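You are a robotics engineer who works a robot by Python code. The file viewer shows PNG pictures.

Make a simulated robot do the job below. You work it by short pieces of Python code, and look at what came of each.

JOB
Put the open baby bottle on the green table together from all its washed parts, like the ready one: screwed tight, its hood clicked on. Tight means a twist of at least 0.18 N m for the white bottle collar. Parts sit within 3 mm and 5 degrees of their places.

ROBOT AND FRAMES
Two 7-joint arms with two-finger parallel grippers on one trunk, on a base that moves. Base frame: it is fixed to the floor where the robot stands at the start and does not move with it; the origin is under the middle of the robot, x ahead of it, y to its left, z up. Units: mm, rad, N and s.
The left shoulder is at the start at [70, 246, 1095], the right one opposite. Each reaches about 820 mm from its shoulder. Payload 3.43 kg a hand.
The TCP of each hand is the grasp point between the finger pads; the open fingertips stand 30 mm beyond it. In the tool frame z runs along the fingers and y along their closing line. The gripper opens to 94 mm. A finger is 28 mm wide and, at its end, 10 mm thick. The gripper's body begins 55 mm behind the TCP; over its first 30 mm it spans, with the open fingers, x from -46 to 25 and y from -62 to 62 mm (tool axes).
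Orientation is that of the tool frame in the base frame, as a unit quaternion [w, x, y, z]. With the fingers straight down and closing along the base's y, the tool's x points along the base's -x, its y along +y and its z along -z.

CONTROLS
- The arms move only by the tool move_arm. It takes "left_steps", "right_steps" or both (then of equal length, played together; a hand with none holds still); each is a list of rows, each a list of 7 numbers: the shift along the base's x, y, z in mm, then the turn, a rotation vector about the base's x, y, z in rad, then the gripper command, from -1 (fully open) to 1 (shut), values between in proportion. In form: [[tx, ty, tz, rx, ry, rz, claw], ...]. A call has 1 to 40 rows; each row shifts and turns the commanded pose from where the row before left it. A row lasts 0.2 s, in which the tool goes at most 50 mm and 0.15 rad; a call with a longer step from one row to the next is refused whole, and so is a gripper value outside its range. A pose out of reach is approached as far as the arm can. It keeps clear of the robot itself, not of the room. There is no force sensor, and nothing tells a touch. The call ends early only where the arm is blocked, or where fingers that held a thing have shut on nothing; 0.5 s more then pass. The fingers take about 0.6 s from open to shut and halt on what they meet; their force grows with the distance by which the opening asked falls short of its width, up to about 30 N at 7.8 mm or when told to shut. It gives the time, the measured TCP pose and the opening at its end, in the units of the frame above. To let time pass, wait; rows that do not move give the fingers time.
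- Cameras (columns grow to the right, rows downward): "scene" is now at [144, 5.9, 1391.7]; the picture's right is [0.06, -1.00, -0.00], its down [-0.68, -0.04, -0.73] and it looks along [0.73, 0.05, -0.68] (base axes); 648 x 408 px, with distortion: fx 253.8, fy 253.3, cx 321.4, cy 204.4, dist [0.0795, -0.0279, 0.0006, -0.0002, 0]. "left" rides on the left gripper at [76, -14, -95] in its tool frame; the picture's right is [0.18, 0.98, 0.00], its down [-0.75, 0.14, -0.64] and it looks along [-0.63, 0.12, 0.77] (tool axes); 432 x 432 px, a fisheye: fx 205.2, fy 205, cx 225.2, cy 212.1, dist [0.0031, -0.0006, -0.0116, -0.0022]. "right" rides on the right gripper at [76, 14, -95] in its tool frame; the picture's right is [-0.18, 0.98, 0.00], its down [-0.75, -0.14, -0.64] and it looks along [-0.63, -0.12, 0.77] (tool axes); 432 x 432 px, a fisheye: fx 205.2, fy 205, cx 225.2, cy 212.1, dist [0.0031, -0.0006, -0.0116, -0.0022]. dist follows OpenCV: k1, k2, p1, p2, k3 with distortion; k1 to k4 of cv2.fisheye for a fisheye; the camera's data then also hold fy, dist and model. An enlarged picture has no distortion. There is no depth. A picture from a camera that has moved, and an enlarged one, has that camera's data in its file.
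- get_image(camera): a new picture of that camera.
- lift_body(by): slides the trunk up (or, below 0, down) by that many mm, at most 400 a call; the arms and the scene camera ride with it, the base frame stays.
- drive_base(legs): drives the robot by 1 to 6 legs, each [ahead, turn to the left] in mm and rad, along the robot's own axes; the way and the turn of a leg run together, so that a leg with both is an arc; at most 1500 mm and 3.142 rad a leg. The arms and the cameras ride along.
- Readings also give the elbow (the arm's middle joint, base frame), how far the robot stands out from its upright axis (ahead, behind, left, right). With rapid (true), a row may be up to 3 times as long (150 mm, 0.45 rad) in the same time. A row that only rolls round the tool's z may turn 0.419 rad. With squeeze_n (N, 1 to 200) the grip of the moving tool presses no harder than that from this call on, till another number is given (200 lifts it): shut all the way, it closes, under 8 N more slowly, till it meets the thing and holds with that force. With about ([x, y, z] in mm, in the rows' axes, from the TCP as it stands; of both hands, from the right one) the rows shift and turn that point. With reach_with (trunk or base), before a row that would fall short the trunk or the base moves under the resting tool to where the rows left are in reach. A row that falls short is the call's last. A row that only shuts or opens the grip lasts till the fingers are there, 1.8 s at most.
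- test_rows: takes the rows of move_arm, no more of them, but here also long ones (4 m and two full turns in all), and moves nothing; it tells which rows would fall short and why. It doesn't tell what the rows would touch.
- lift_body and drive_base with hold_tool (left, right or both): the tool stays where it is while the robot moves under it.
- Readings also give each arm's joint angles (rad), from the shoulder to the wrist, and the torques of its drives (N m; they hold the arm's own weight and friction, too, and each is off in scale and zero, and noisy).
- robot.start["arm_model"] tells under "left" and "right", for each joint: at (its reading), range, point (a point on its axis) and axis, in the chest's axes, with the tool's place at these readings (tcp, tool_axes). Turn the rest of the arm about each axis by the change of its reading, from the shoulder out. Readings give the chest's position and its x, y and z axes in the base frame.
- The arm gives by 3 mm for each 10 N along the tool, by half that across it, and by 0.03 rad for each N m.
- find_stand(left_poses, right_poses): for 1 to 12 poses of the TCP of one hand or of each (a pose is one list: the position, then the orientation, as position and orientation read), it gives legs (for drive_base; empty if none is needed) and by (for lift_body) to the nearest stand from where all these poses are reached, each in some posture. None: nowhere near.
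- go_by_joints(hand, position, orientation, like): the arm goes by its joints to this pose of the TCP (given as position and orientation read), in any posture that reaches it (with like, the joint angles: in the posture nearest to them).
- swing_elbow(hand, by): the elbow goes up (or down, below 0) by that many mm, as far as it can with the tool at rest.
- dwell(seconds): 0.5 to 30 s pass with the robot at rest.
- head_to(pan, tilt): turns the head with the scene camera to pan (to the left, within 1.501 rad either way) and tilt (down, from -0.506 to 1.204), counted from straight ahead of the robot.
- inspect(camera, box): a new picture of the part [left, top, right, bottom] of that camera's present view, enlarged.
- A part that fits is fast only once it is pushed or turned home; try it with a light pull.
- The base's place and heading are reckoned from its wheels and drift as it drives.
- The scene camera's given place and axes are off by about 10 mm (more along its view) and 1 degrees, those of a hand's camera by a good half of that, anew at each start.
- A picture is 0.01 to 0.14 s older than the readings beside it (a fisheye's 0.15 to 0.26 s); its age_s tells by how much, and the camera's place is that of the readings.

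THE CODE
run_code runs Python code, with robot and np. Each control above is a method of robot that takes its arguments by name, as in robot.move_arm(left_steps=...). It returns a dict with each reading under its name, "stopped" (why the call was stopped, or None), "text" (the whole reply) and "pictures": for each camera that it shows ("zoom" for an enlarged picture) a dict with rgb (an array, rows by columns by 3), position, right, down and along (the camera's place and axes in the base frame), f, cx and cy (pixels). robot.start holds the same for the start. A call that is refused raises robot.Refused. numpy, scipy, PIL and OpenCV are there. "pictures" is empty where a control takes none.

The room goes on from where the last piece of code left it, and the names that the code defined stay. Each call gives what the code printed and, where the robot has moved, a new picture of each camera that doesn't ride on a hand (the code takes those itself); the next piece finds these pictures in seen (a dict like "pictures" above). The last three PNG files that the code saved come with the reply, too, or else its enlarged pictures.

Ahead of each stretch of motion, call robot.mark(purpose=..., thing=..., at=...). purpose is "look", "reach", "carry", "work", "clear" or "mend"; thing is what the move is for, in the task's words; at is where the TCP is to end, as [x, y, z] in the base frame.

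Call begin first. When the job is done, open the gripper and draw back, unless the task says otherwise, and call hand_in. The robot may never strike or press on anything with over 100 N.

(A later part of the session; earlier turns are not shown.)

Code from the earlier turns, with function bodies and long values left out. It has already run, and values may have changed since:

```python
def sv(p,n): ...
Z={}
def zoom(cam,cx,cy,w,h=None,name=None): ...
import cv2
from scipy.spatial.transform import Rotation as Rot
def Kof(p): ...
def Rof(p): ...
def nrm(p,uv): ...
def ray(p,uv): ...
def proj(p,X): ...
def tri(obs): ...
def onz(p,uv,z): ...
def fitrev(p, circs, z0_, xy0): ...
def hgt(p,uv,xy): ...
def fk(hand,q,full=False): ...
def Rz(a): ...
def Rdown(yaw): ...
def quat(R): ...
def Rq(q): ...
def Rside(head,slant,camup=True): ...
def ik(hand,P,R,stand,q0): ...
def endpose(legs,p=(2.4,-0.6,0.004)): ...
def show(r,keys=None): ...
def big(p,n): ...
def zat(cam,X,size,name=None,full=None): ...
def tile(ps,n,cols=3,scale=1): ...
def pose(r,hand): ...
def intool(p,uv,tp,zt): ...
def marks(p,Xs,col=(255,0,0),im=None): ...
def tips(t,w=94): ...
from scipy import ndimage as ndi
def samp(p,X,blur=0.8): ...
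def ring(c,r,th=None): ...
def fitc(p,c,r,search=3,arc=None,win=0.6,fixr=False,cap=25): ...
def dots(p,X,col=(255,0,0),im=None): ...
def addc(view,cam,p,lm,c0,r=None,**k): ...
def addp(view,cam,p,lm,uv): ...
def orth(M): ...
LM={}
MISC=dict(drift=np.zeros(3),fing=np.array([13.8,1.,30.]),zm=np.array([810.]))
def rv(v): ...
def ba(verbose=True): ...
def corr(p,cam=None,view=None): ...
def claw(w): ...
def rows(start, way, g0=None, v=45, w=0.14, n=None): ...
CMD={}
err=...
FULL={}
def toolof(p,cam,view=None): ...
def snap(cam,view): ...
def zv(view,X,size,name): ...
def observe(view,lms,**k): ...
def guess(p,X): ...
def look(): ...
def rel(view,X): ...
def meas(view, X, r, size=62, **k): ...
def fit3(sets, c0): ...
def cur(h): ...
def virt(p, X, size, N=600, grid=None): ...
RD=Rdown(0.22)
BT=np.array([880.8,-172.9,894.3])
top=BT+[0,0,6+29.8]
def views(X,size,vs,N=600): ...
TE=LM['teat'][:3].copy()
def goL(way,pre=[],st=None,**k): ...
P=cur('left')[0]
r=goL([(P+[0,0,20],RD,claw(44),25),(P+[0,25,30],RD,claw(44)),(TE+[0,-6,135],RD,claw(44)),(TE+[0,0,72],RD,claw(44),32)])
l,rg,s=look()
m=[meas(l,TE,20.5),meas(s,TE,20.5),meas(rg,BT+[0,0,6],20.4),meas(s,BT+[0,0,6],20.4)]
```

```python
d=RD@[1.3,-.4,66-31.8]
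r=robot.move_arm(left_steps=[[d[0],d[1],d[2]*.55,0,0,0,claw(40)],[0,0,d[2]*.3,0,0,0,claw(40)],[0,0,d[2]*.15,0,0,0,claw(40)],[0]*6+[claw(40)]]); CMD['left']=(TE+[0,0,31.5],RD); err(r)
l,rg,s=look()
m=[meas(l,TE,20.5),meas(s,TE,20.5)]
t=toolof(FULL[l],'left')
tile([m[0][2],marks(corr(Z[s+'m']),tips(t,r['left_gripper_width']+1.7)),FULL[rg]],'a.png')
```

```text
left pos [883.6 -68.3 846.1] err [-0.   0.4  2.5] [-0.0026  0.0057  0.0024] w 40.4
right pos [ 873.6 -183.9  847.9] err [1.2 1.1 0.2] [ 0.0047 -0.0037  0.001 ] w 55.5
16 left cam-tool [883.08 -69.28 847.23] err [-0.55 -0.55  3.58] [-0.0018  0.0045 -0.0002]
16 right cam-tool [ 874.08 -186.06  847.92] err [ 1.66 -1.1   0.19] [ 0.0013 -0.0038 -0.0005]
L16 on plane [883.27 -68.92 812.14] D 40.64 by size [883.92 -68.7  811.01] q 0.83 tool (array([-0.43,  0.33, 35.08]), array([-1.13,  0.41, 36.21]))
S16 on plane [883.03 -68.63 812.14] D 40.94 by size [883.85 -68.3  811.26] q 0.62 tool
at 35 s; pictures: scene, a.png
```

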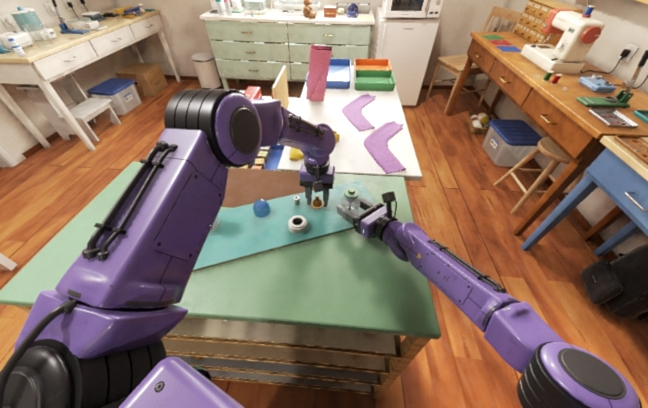

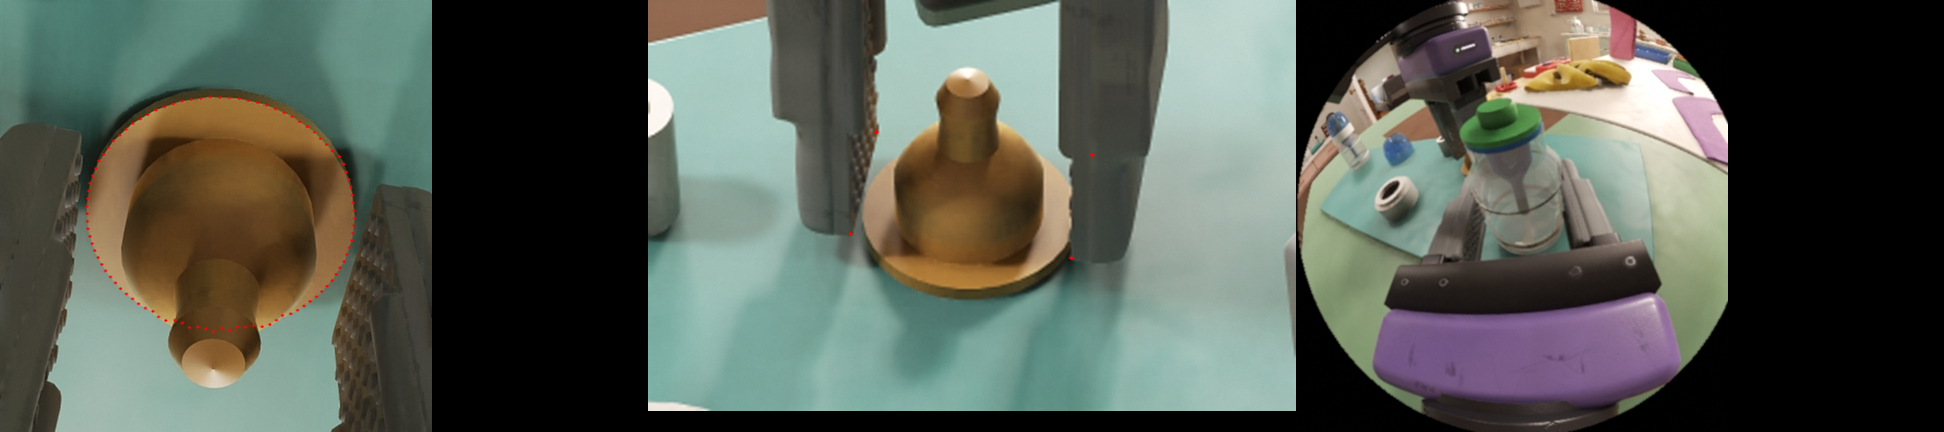

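```python
d=RD@[-.6,.3,3.0]
r=robot.move_arm(left_steps=[[*d,0,0,0,claw(36)],[0]*6+[1]],squeeze_n=8); err(r); print(r['left_joint torques'])
l,rg,s=look()
m=[meas(l,TE,20.5),meas(s,TE,20.5)]
tile([m[0][2],m[1][2]],'a.png')
```

```text
left pos [883.7 -68.3 843.8] err [0.1 0.4 0.2] [-0.0026  0.0057  0.0024] w 27.8
right pos [ 873.6 -183.9  847.9] err [1.2 1.1 0.2] [ 0.0034 -0.0044 -0.0001] w 55.5
[23.63, -0.51, -0.38, -6.96, 0.22, -0.11, -0.29]
17 left cam-tool [882.61 -69.12 842.83] err [-1.01 -0.38 -0.81] [-0.0007  0.0049  0.0007]
17 right cam-tool [ 874.1  -186.06  847.93] err [ 1.68 -1.09  0.2 ] [ 0.0014 -0.004  -0.0006]
L17 on plane [881.17 -71.   812.14] D 39.49 by size [883.92 -70.1  807.42] q 0.35 tool (array([ 1.67, -1.54, 30.7 ]), array([-1.23, -1.26, 35.41]))
S17 on plane [884.32 -68.87 812.14] D 43.01 by size [859.84 -78.78 838.72] q 0.48 tool
at 37 s; pictures: scene, a.png
```

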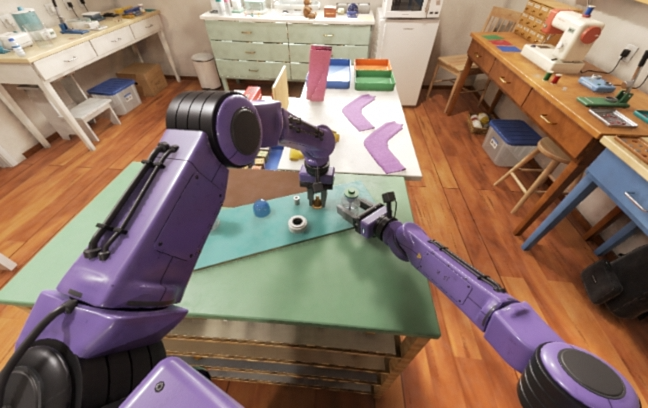

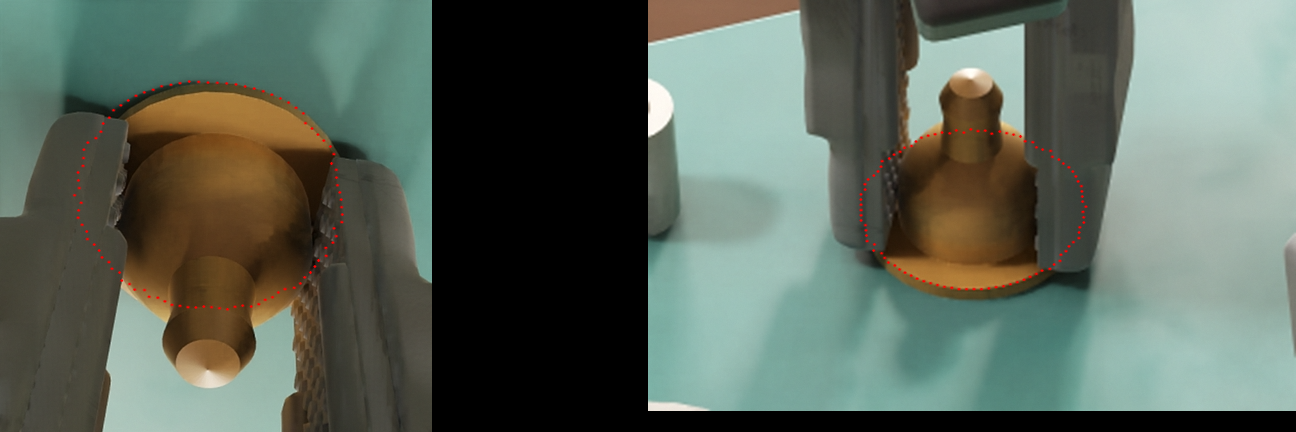

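```python
P=cur('left')[0]; BT=np.array([879.8,-173.1,894.3]); top=BT+[0,0,9+31.5]
robot.mark(purpose='carry',thing='teat',at=top.round().tolist())
r=goL([(P+[0,-3,40],RD,1),(P+[-1,-22,105],RD,1),(top+[1,48,30],RD,1),(top+[0,6,27],RD,1),(top+[-.5,0,16],RD,1,6)])
l,rg,s=look(); tile(views(BT+[0,0,15],60,(l,rg,s)),'a.png')
```

```text
rows 9 stopped None chest [223.1, -300.0, 1094.5] q [2.253, 0.04, 0.119, 1.122, 0.248, -1.344, 0.857] tq [24.2, 1.05, -1.46, -7.04, 0.11, 0.11, -0.39]
left pos [ 881.4 -174.1  951.7] err [ 2.1 -1.   0.9] [-0.0018 -0.0022  0.0024] w 27.8
right pos [ 873.6 -183.9  847.9] err [1.2 1.1 0.2] [ 0.0034 -0.0044 -0.0001] w 55.5
18 left cam-tool [ 880.47 -174.86  951.13] err [ 1.17 -1.76  0.33] [ 0.0016 -0.0012  0.0012]
18 right cam-tool [ 874.1  -186.06  847.92] err [ 1.68 -1.1   0.2 ] [ 0.0012 -0.0041 -0.0004]
at 39 s; pictures: scene, a.png
```

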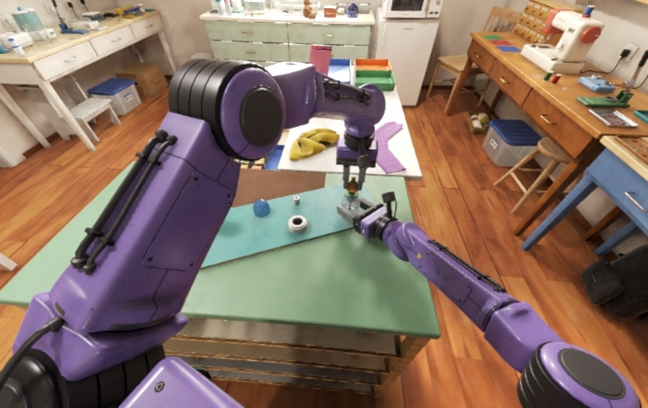

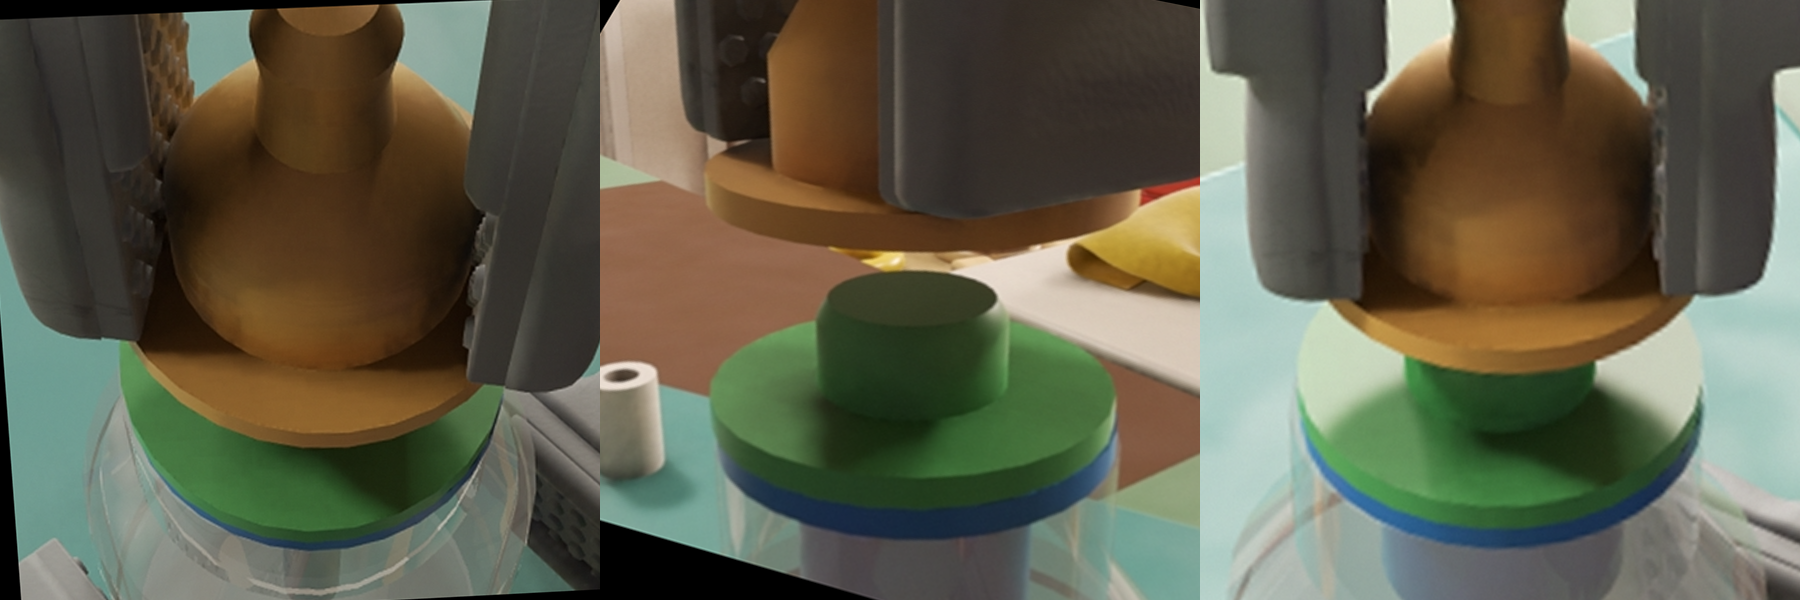

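```python
r=robot.move_arm(left_steps=[[0,.5,-5,0,0,0,1],[0,0,-4,0,0,0,1],[0,0,-3,0,0,0,1],[0]*6+[1]]); err(r)
l,rg,s=look(); tile(views(BT+[0,0,10],60,(l,rg,s)),'a.png'); print(r['left_joint torques'])
```

```text
left pos [ 880.5 -172.8  938.4] err [  1.2   0.3 -12.4] [ 0.0004 -0.004   0.0024] w 27.8
right pos [ 873.6 -184.   847.9] err [1.2 1.  0.2] [ 0.0015 -0.0037  0.0018] w 55.5
19 left cam-tool [ 879.39 -173.94  939.04] err [  0.09  -0.84 -11.76] [ 0.0007 -0.0031 -0.    ]
19 right cam-tool [ 874.09 -186.14  847.94] err [ 1.67 -1.17  0.21] [ 0.0016 -0.0039 -0.0005]
[23.24, 0.87, -1.11, -6.98, 0.11, 0.1, -0.36]
at 40 s; pictures: scene, a.png
```

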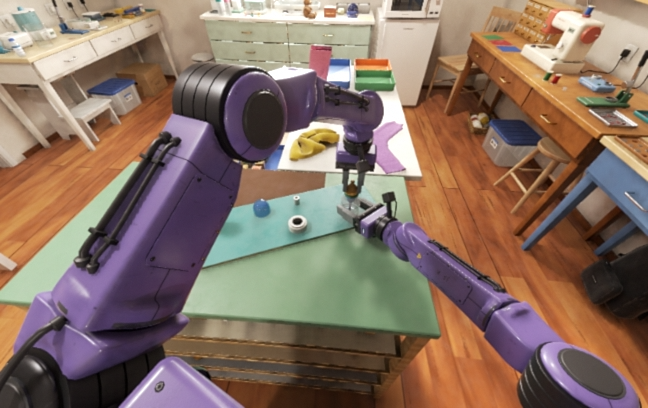

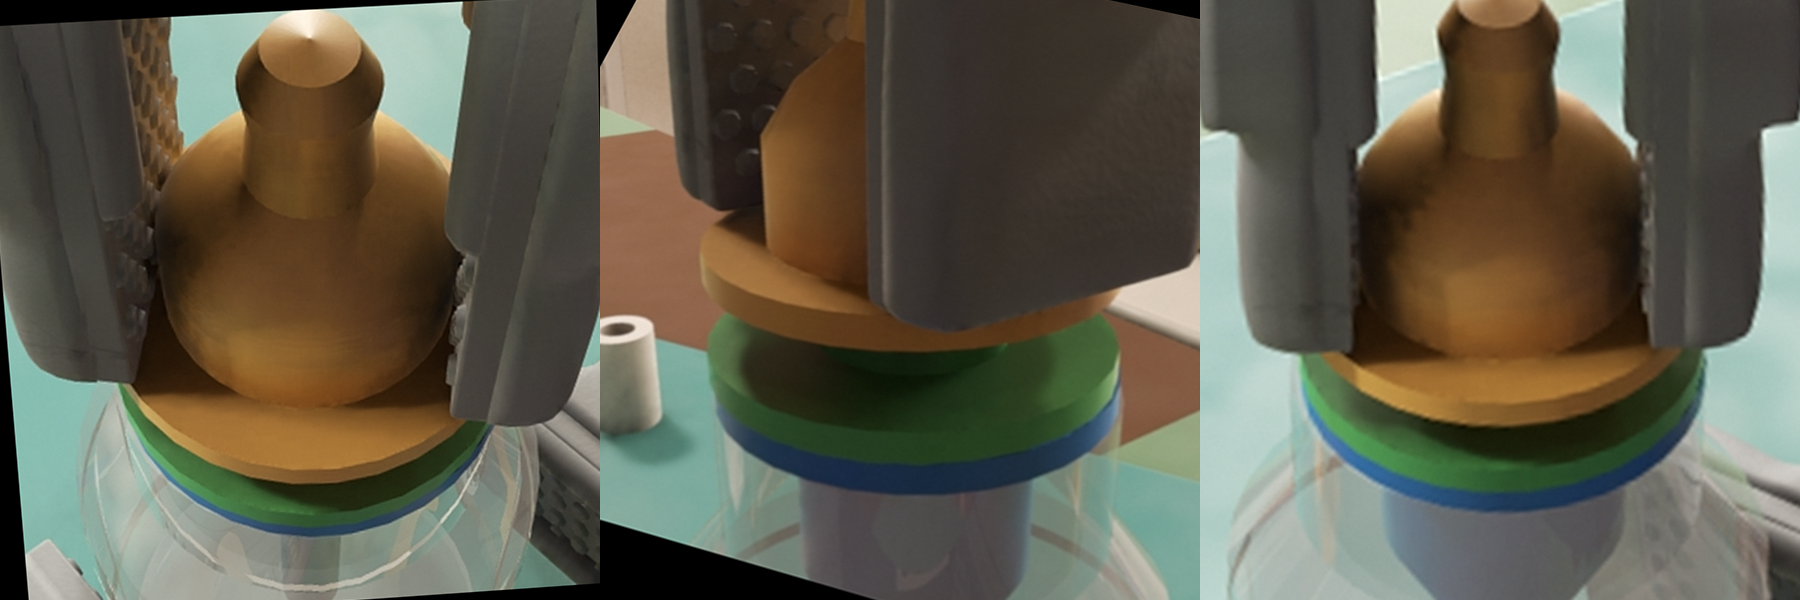

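```python
r=robot.move_arm(left_steps=[[.5,-.2,-4,0,0,0,1],[0,0,-3,0,0,0,1],[0]*6+[1],[0]*6+[1]]); err(r)
l,rg,s=look(); tile(views(BT+[0,0,10],60,(l,rg,s)),'a.png'); print(r['left_joint torques'])
```

```text
left pos [ 880.3 -172.7  932.2] err [  1.    0.4 -18.6] [ 0.0004 -0.004   0.0004] w 27.8
right pos [ 873.5 -184.   847.9] err [1.1 1.  0.2] [ 0.0027 -0.0033 -0.0009] w 55.5
20 left cam-tool [ 879.73 -172.16  933.71] err [  0.43   0.94 -17.09] [-0.0003 -0.0017  0.001 ]
20 right cam-tool [ 873.99 -186.12  847.89] err [ 1.57 -1.15  0.16] [ 0.0018 -0.0048 -0.0007]
[22.19, 1.78, -0.56, -6.55, 0.19, -0.1, -0.36]
at 41 s; pictures: scene, a.png
```

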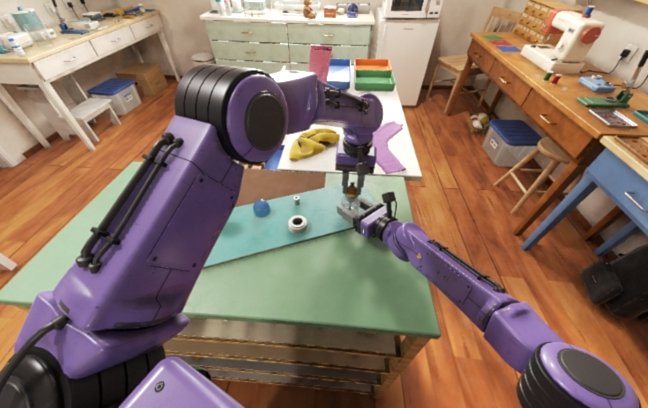

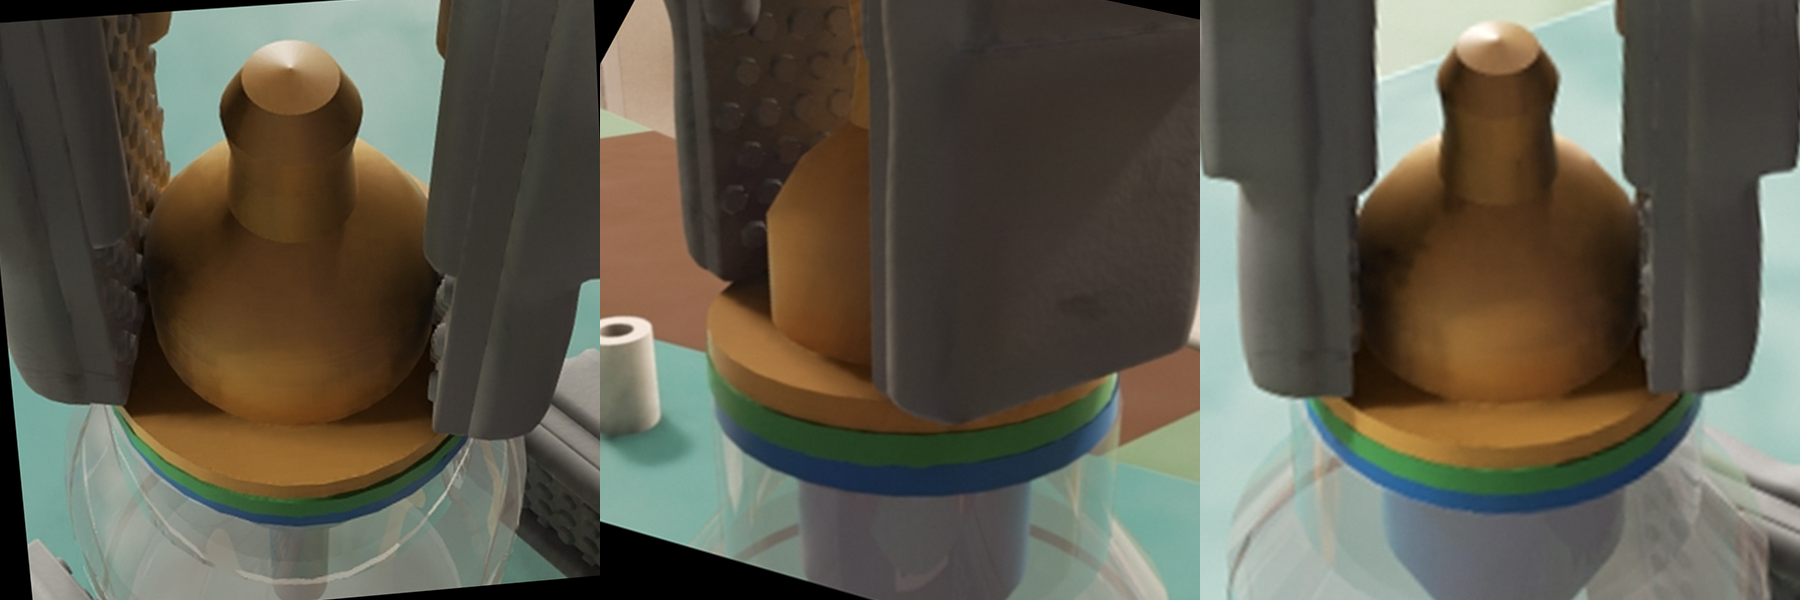

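```python
CO=LM['collar'][:3].copy(); zm=MISC['zm'][0]; RC=Rdown(1.3)
robot.mark(purpose='clear',thing='teat',at=(top+[0,0,45]).round().tolist())
r=robot.move_arm(left_steps=[[0,0,0,0,0,0,claw(52)]]); err(r)
st=cur('left'); P=st[0]; gC=np.array([CO[0],CO[1],zm+3+29.8])
way=[(P+[0,0,40],RD,claw(72),22),(P+[-14,16,56],Rdown(.35),claw(72)),(gC+[12,-14,125],Rdown(1.05),claw(72)),(gC+[0,0,70],RC,claw(72)),(gC+[0,0,32],RC,claw(72),20)]
t=robot.test_rows(left_steps=rows(st,way))['text']; print(t)
robot.mark(purpose='reach',thing='white bottle collar',at=gC.round().tolist())
r=goL(way)
l,rg,s=look()
m=[meas(l,CO,15.03,cap=10),meas(s,CO,15.03,cap=10),meas(rg,CO,15.03,cap=10)]
tile([x[2] for x in m],'a.png',3)
tile(views(BT+[0,0,15],70,(rg,s)),'b.png')
```

```text
left pos [ 880.2 -174.2  930.5] err [  0.9  -1.1 -20.3] [-0.0018 -0.0022  0.0004] w 51.6
right pos [ 873.6 -184.   847.9] err [1.2 1.  0.2] [ 0.0038 -0.0027 -0.0022] w 55.5
every row is in reach
rows 14 stopped None chest [223.0, -299.9, 1094.9] q [2.44, 0.066, -0.197, 1.728, 0.344, -0.834, 1.389] tq [20.24, -0.9, -3.17, -5.77, 0.11, 0.12, -0.35]
left pos [781.8 -49.5 873.8] err [ 2.4 -0.  -0.3] [-0.006  -0.002   0.0014] w 72.2
right pos [ 873.5 -184.   847.9] err [1.1 1.  0.2] [ 0.0026 -0.0031  0.0005] w 55.5
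21 left cam-tool [781.86 -50.01 874.04] err [ 2.48 -0.52 -0.06] [-0.0047  0.0001  0.003 ]
21 right cam-tool [ 873.96 -186.13  847.94] err [ 1.54 -1.17  0.21] [ 0.0015 -0.0039 -0.0001]
L21 on plane [778.98 -48.64 833.01] D 30.0 by size [779.   -48.49 832.76] q 0.97 tool (array([-0.75,  3.19, 41.02]), array([-0.9 ,  3.21, 41.28]))
S21 on plane [779.03 -49.36 833.01] D 30.07 by size [778.91 -49.43 833.17] q 0.84 tool 
R21 on plane [779.64 -48.97 833.01] D 30.04 by size [779.6  -48.85 832.95] q 0.93 tool (array([  -0.77, -151.51,   70.52]), array([  -0.81, -151.61,   70.62]))
at 44 s; pictures: scene, a.png, b.png
```

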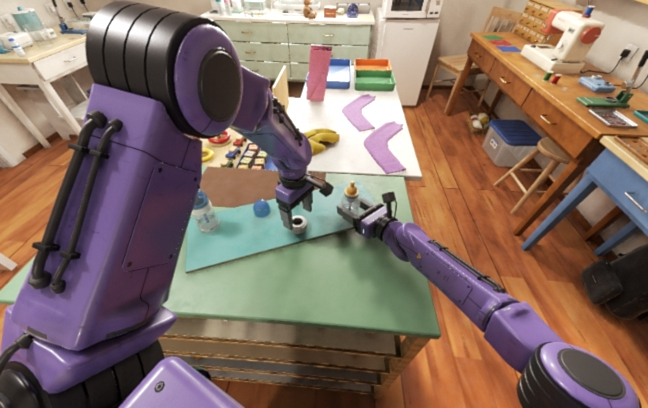

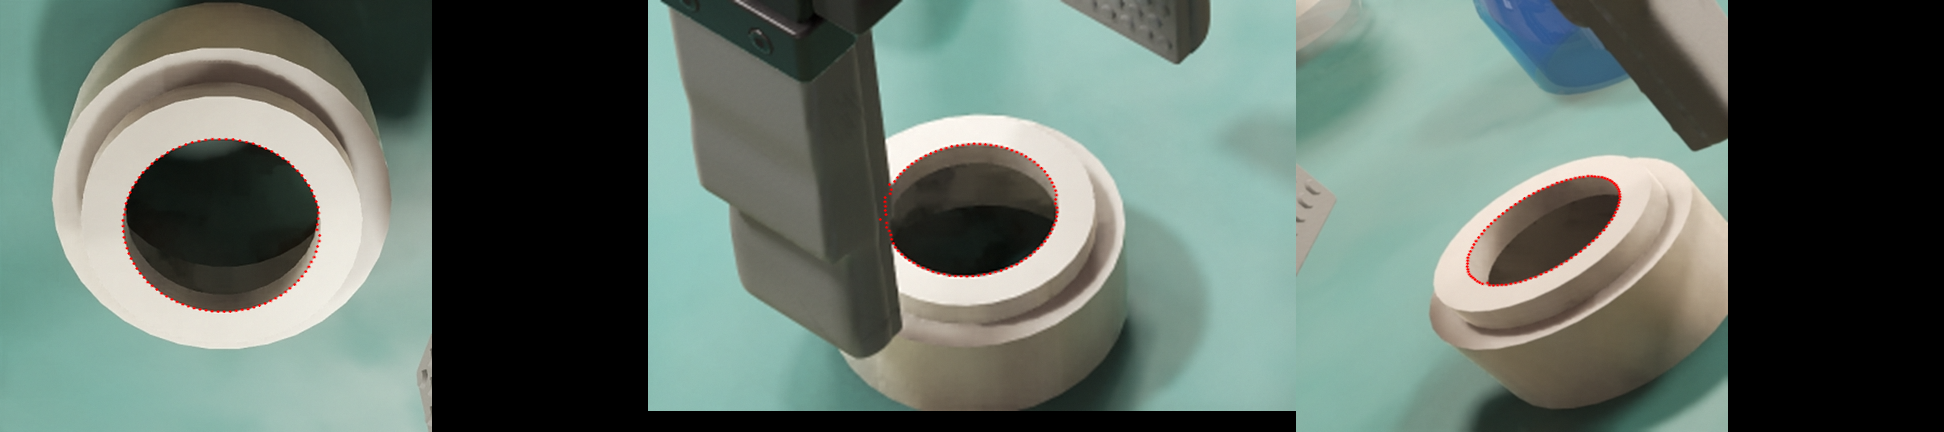

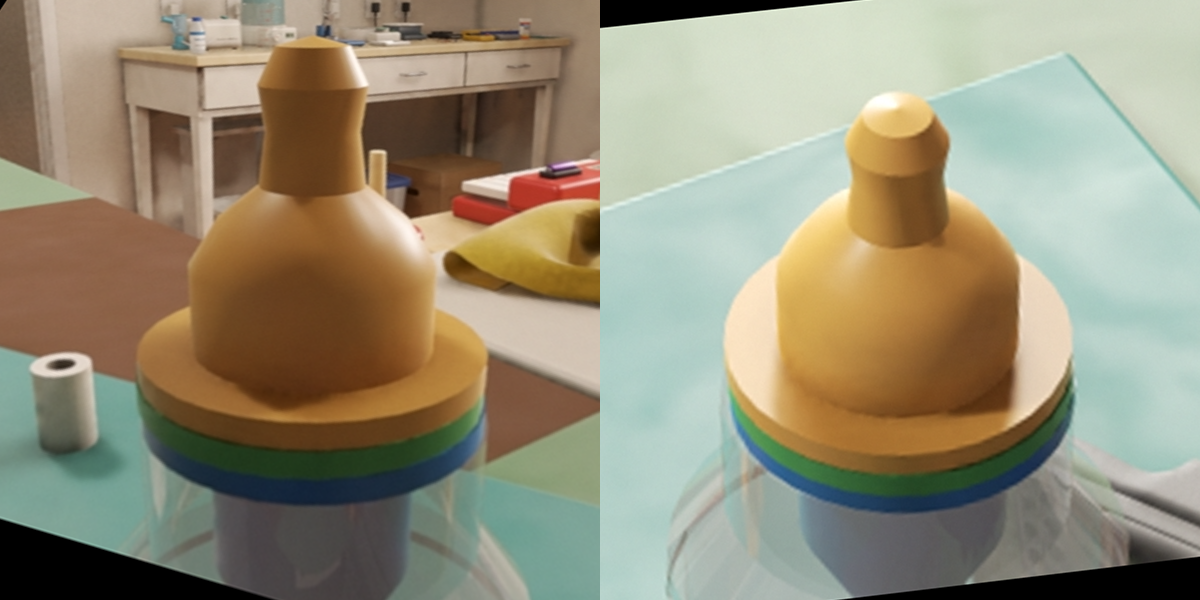

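```python
d=RC@[-.7,3.0,31]
r=robot.move_arm(left_steps=[[d[0],d[1],d[2]*.55,.004,0,0,claw(66)],[0,0,d[2]*.3,0,0,0,claw(66)],[0,0,d[2]*.15,0,0,0,claw(66)],[0]*6+[claw(66)]]); CMD['left']=(gC,RC); err(r)
l,rg,s=look()
m=[meas(l,CO,15.03,cap=10)]
t=toolof(FULL[l],'left')
tile([m[0][2]]+[marks(corr(zv(v,CO,90,'c')),tips(t,r['left_gripper_width']+1.7)) for v in (s,rg)],'a.png')
```

```text
left pos [778.9 -48.3 842.8] err [-0.5  1.2  0.7] [0.0048 0.0036 0.0026] w 66.0
right pos [ 873.5 -184.   847.9] err [1.1 1.  0.2] [ 0.0026 -0.0031  0.0005] w 55.5
22 left cam-tool [778.18 -48.87 842.64] err [-1.2   0.62  0.54] [0.0032 0.0018 0.0017]
22 right cam-tool [ 873.95 -186.14  847.93] err [ 1.53 -1.18  0.2 ] [ 0.0015 -0.0036 -0.0003]
L22 on plane [779.05 -50.41 833.01] D 29.68 by size [779.21 -49.45 831.72] q 0.99 tool (array([ 1.28, -1.26,  9.62]), array([ 0.31, -1.17, 10.91]))
at 45 s; pictures: scene, a.png
```

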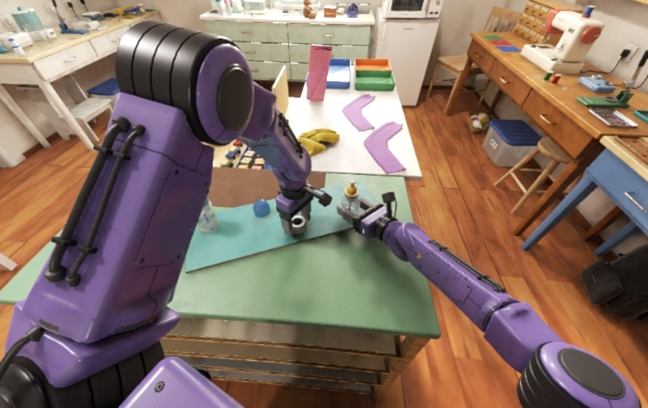

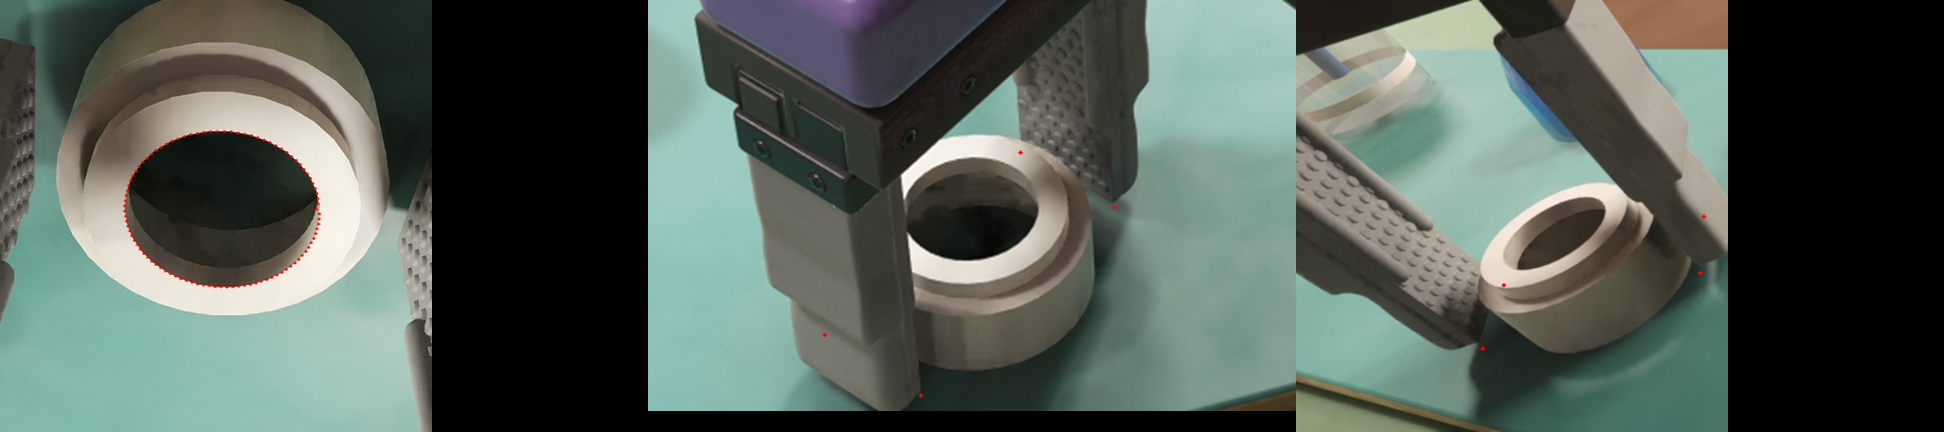

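```python
d=RC@[.3,-1.0,0]
r=robot.move_arm(left_steps=[[*d,0,0,0,claw(61)],[0]*6+[1]],squeeze_n=20); err(r)
l,rg,s=look(); m0=meas(l,CO,15.03,cap=10)
assert 48<r['left_gripper_width']<55
st=cur('left'); P=st[0]; BT=np.array([880.2,-172.9,894.3]); RS=Rdown(2.12); hov=np.array([BT[0],BT[1],946.])
way=[(P+[2,-2,35],Rdown(1.33),1,20),(P+[14,-16,115],Rdown(1.6),1),(P+[42,-50,150],Rdown(1.85),1),(hov+[-4,5,48],RS,1),(hov+[0,0,38],RS,1),(hov,RS,1,14)]
t=robot.test_rows(left_steps=rows(st,way))['text']; print(t); assert t=='every row is in reach'
robot.mark(purpose='carry',thing='white bottle collar',at=[880,-173,925])
r=goL(way); print(r['text'])
l,rg,s=look(); tile(views(BT+[0,0,22],80,(l,rg,s)),'a.png')
```

```text
left pos [779.4 -48.9 842.4] err [0.  0.6 0.3] [0.002  0.004  0.0026] w 51.7
right pos [ 873.5 -184.   847.9] err [1.1 1.  0.2] [ 0.0045 -0.0038 -0.0015] w 55.5
23 left cam-tool [779.4  -49.19 841.81] err [ 0.02  0.3  -0.29] [0.0041 0.0016 0.0018]
23 right cam-tool [ 873.98 -186.15  847.93] err [ 1.56 -1.19  0.2 ] [ 0.0014 -0.0038 -0.0005]
L23 on plane [779.46 -49.61 833.01] D 29.82 by size [779.56 -48.99 832.2 ] q 0.96 tool (array([ 0.42, -0.2 ,  8.79]), array([-0.2 , -0.13,  9.61]))
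every row is in reach
rows 13 stopped None chest [223.1, -300.1, 1094.9] q [2.239, -0.202, -0.237, 1.141, 0.723, -1.344, 2.515] tq [24.29, 2.31, -5.4, -7.36, 0.13, 0.12, -0.34]
left pos [ 880.  -173.3  946.1] err [-0.2 -0.4  0.1] [-0.0022 -0.008  -0.0023] w 51.7
right pos [ 873.6 -184.2  847.9] err [1.2 0.8 0.2] [ 0.0042 -0.0054  0.0031] w 55.5
time_s: 49.2
left_position: [880.0, -173.3, 946.1]
left_orientation: [-0.001, 0.872, -0.49, 0.004]
left_gripper_width: 51.7
left_joint angles: [2.239, -0.202, -0.237, 1.141, 0.723, -1.344, 2.515]
left_joint torques: [24.29, 2.31, -5.4, -7.36, 0.13, 0.12, -0.34]
left_elbow: [562.8, -155.2, 1250.2]
right_position: [873.6, -184.2, 847.9]
right_orientation: [-0.313, 0.671, 0.382, 0.553]
right_gripper_width: 55.5
right_joint angles: [1.222, -0.096, 1.433, 0.763, 0.304, -0.34, 1.192]
right_joint torques: [18.03, -3.32, 6.43, 1.5, 0.17, -0.27, 0.17]
right_elbow: [525.6, -540.9, 995.2]
left joints allow a turn about the tool's z of: [6.283, -0.524]
trunk travel left (down, up): [-675.0, 165.0]
robot x, y, heading: [224.6, -299.6, -0.16]
stands out: [714.0, 272.0, 310.0, 309.0]
chest position: [223.1, -300.1, 1094.9]
chest axes: [[0.9876, -0.157, 0.0], [0.157, 0.9876, 0.0], [0.0, 0.0, 1.0]]
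head pan, tilt: [0.499, 0.798]
24 left cam-tool [ 879.73 -173.3   945.16] err [-0.47 -0.4  -0.84] [-0.0012 -0.0073 -0.0022]
24 right cam-tool [ 874.1  -186.34  847.94] err [ 1.68 -1.38  0.22] [ 0.0016 -0.0039 -0.0006]
at 49 s; pictures: scene, a.png
```

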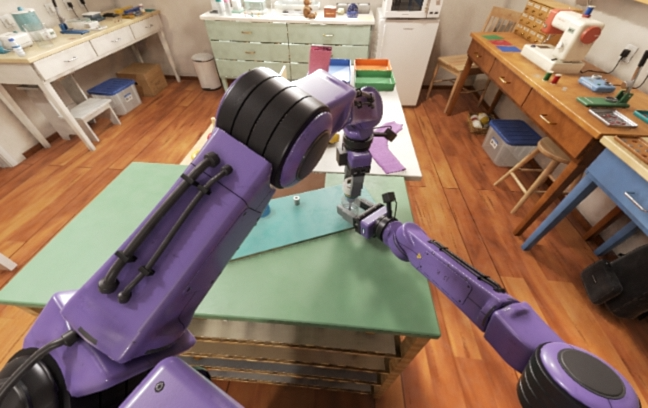

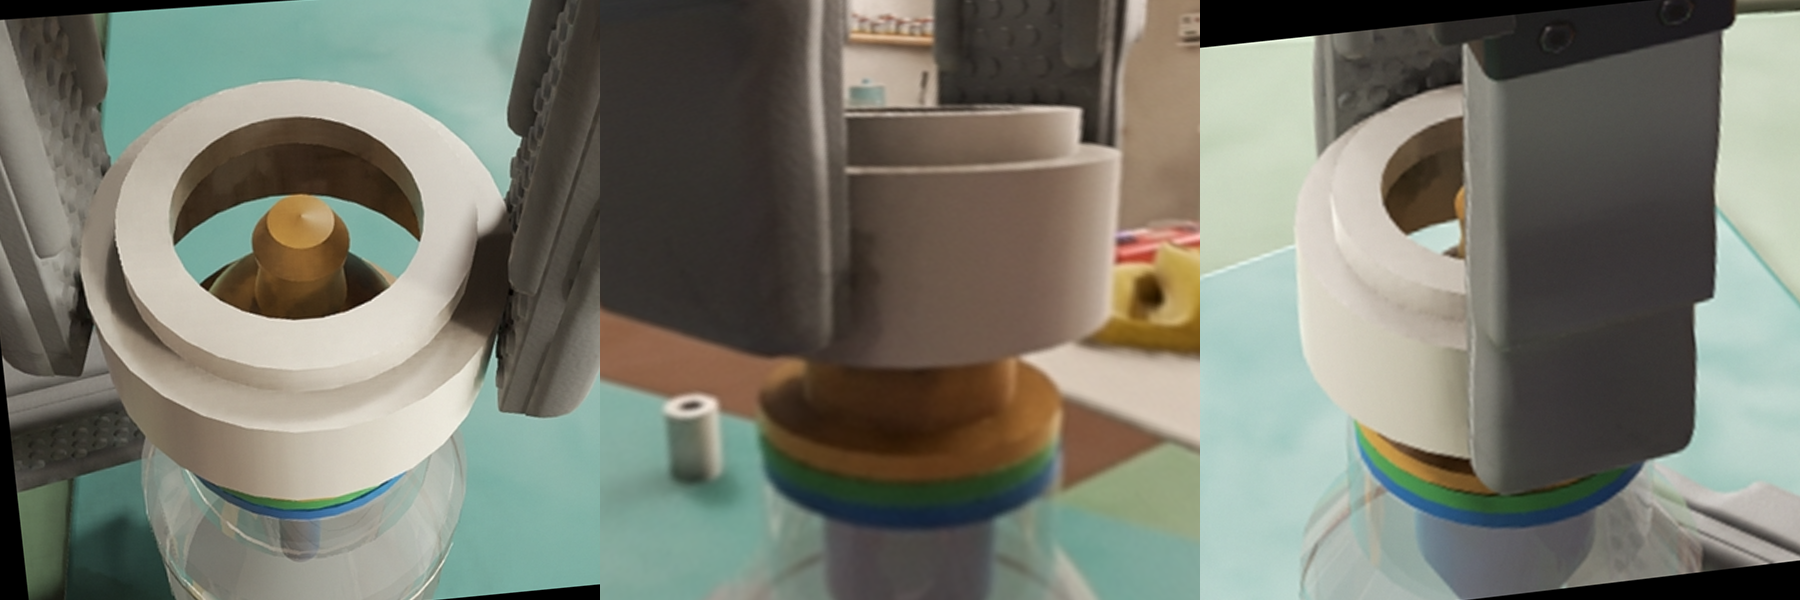

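```python
r=robot.move_arm(left_steps=[[.9,-.3,-5,.002,.007,0,1],[0,0,-5,0,0,0,1],[0,0,-4,0,0,0,1],[0,0,-3,0,0,0,1],[0]*6+[1],[0]*6+[1]]); err(r)
l,rg,s=look(); tile(views(BT+[0,0,10],80,(l,rg,s)),'a.png'); print(r['left_joint torques'])
```

```text
left pos [ 881.  -173.1  928.9] err [  0.8  -0.2 -17.1] [ 0.0047  0.0043 -0.0023] w 51.7
right pos [ 873.6 -184.2  847.9] err [1.2 0.8 0.2] [ 0.0045 -0.0038 -0.0015] w 55.5
25 left cam-tool [ 880.5  -172.26  930.29] err [  0.3    0.64 -15.71] [ 0.0033  0.0038 -0.0025]
25 right cam-tool [ 874.1  -186.36  847.92] err [ 1.68 -1.4   0.2 ] [ 0.0013 -0.0039 -0.0006]
[24.18, 2.9, -5.45, -7.15, 0.13, 0.11, -0.29]
at 51 s; pictures: scene, a.png
```

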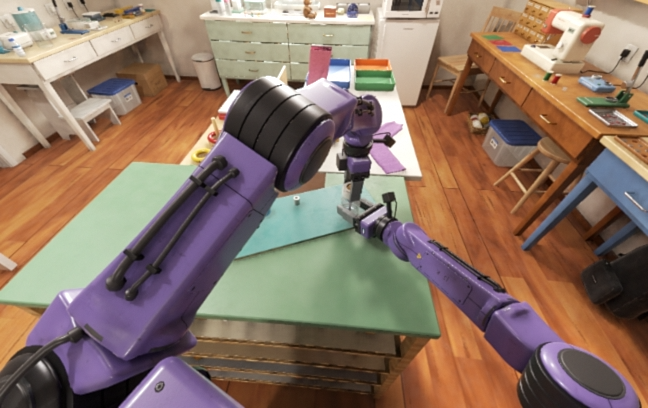

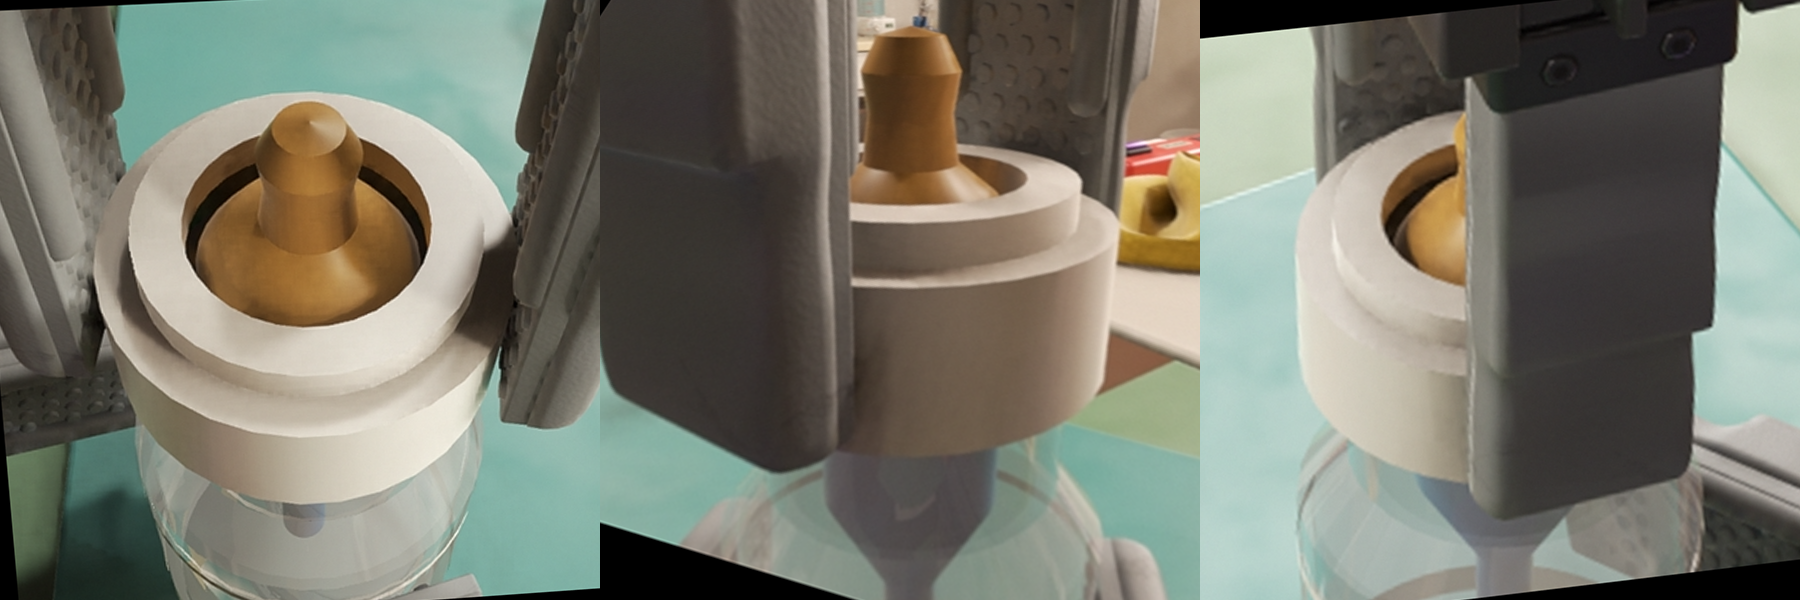

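```python
r=robot.move_arm(left_steps=[[0,0,-4,-.002,-.002,0,1],[0,0,-3,0,0,0,1],[0,0,-2,0,0,0,1],[0]*6+[1]],right_steps=[[0]*6+[1]]*4,squeeze_n=22); err(r); print(r['left_joint torques'],r['right_joint torques'])
l,rg,s=look(); VV=views(BT+[0,0,10],80,(l,rg,s)); tile(VV,'a.png')
def fitmodel(ps,c0,rings,span=(1.5,1.5,6),step=(.3,.3,.2)):
    gs=[np.arange(-a,a+.01,b) for a,b in zip(span,step)]; O=np.stack(np.meshgrid(*gs,indexing='ij'),-1).reshape(-1,3); sc=np.zeros(len(O))
    for p in ps:
        g=cv2.GaussianBlur(p['rgb'].astype(np.float32),(0,0),1.2); G=np.sqrt((cv2.Sobel(g,-1,1,0)**2+cv2.Sobel(g,-1,0,1)**2).sum(-1)); G=np.sqrt(np.minimum(G,120))
        a=np.arctan2(*(p['position']-c0)[1::-1])
        X=np.concatenate([ring(np.array(c0)+[0,0,h],rr,a+np.linspace(-w,w,40)) for rr,h,w in rings])
        uv=proj(p,(O[:,None]+X).reshape(-1,3)); sc+=ndi.map_coordinates(G,[uv[:,1],uv[:,0]],order=1).reshape(len(O),-1).mean(1)
    return (np.array(c0)+O[sc.argmax()]).round(2)
CR=[(21.4,0,2.2),(15.03,0,1.9),(26.5,-4.9,1.6),(26.5,-23.8,1.2)]
for v in VV[1:]: print(fitmodel([v],[880.6,-173.2,912],CR))
print(fitmodel(VV[1:],[880.6,-173.2,912],CR))
```

```text
left pos [ 882.8 -172.8  922.8] err [  2.6   0.1 -23.2] [ 0.0039  0.007  -0.0023] w 51.7
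right pos [ 873.5 -184.3  847.3] err [ 1.1  0.7 -0.4] [ 0.0033 -0.0012  0.0008] w 54.9
[19.59, 3.19, -4.41, -5.84, 0.27, 0.01, -0.33] [19.02, -1.97, 6.82, 0.77, 0.22, -0.17, 0.09]
26 left cam-tool [ 880.64 -173.18  923.71] err [  0.44  -0.28 -22.29] [ 0.0037  0.0038 -0.0016]
26 right cam-tool [ 872.52 -185.47  847.37] err [ 0.1  -0.5  -0.36] [ 0.0028 -0.0015  0.0015]
[ 879.4 -171.7  918. ]
[ 880.9 -172.   913.2]
[ 879.4 -171.7  918. ]
at 51 s; pictures: scene, a.png
```

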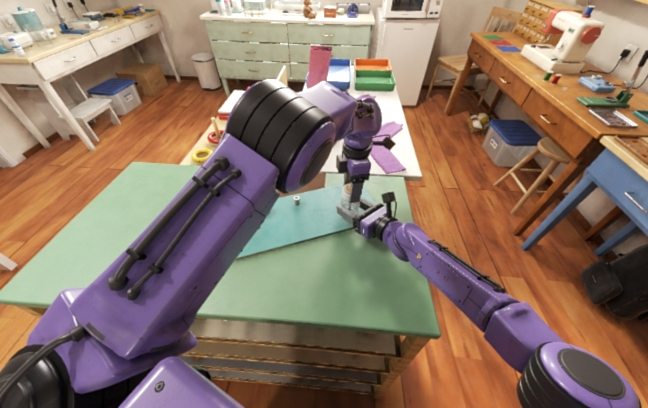

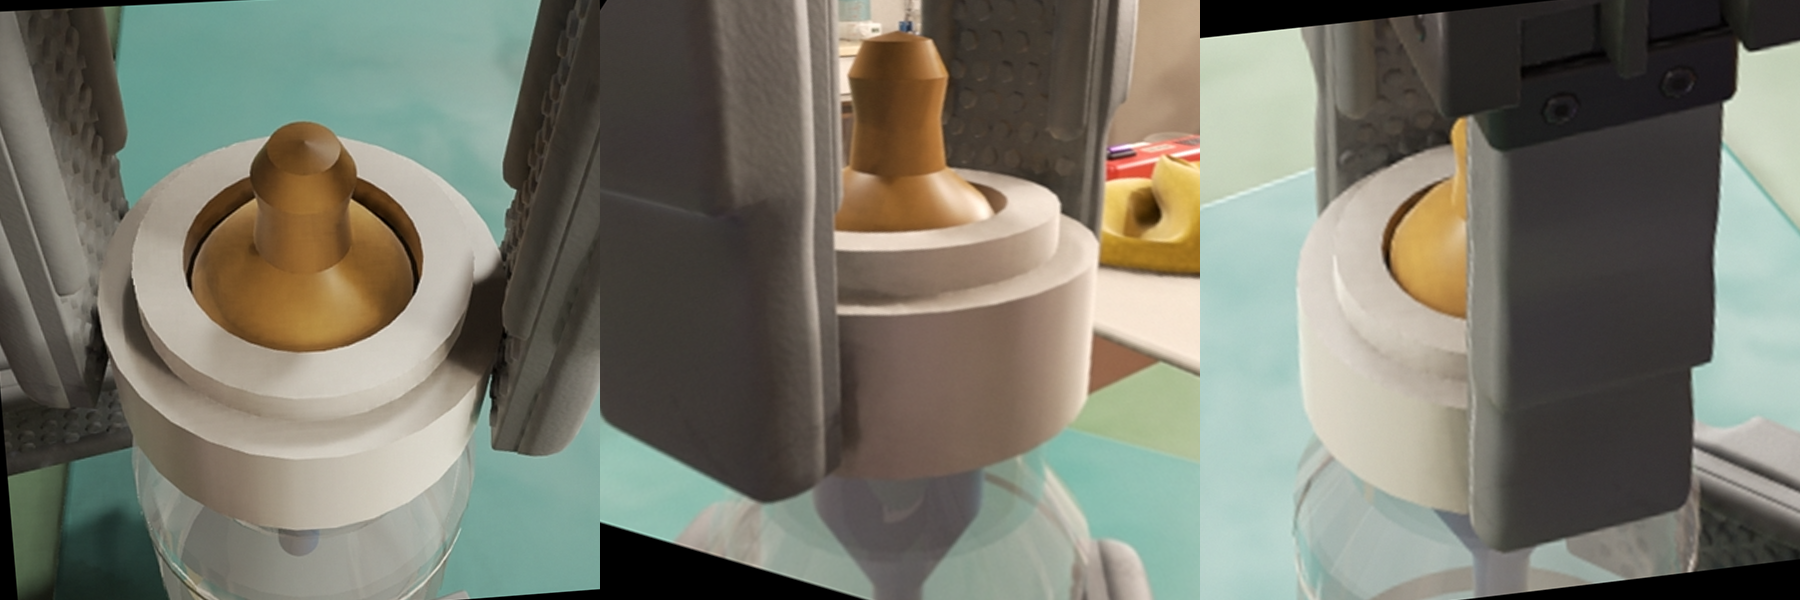

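```python
robot.mark(purpose='work',thing='white bottle collar',at=[881,-173,918])
TURN=[0.]
def turn(a,dz,n,still=0):
    r=robot.move_arm(left_steps=[[0,0,dz/n,0,0,-a/n,1]]*n+[[0]*6+[1]]*still); TURN[0]+=a
    P,R=pose(r,'left'); e=Rot.from_matrix(R@Rdown(2.12-TURN[0]).T).as_rotvec()
    print('turn %.2f'%TURN[0],P,e.round(4),'w',r['left_gripper_width'],r['right_gripper_width'],'q7',r['left_joint angles'][6],'tq',r['left_joint torques'],'R',r['right_position'],r['right_joint torques'][4:],r['stopped']); return r
r=turn(1.5,-0.8,6,1)
l,rg,s=look(); VV=views(BT+[0,0,10],80,(l,rg,s)); tile(VV,'a.png')
for v in VV[1:]: print(fitmodel([v],[880.6,-172.6,911],CR,(1.5,1.5,3.6)))
```

```text
turn 1.50 [ 881.1 -172.5  922.5] [ 0.0069 -0.002   0.0001] w 51.6 54.9 q7 1.157 tq [20.86, 1.93, -0.65, -6.97, 0.44, 0.34, -0.4] R [873.8, -184.6, 847.4] [0.1, -0.29, -0.09] None
27 left cam-tool [ 880.42 -174.17  922.33] err [  0.22  -1.27 -23.67] [ 0.0062  0.0054 -1.5017]
27 right cam-tool [ 872.85 -185.83  847.4 ] err [ 0.43 -0.87 -0.32] [ 0.0039  0.     -0.0008]
[ 880.3 -173.8  913.8]
[ 881.5 -172.6  912.2]
at 53 s; pictures: scene, a.png
```

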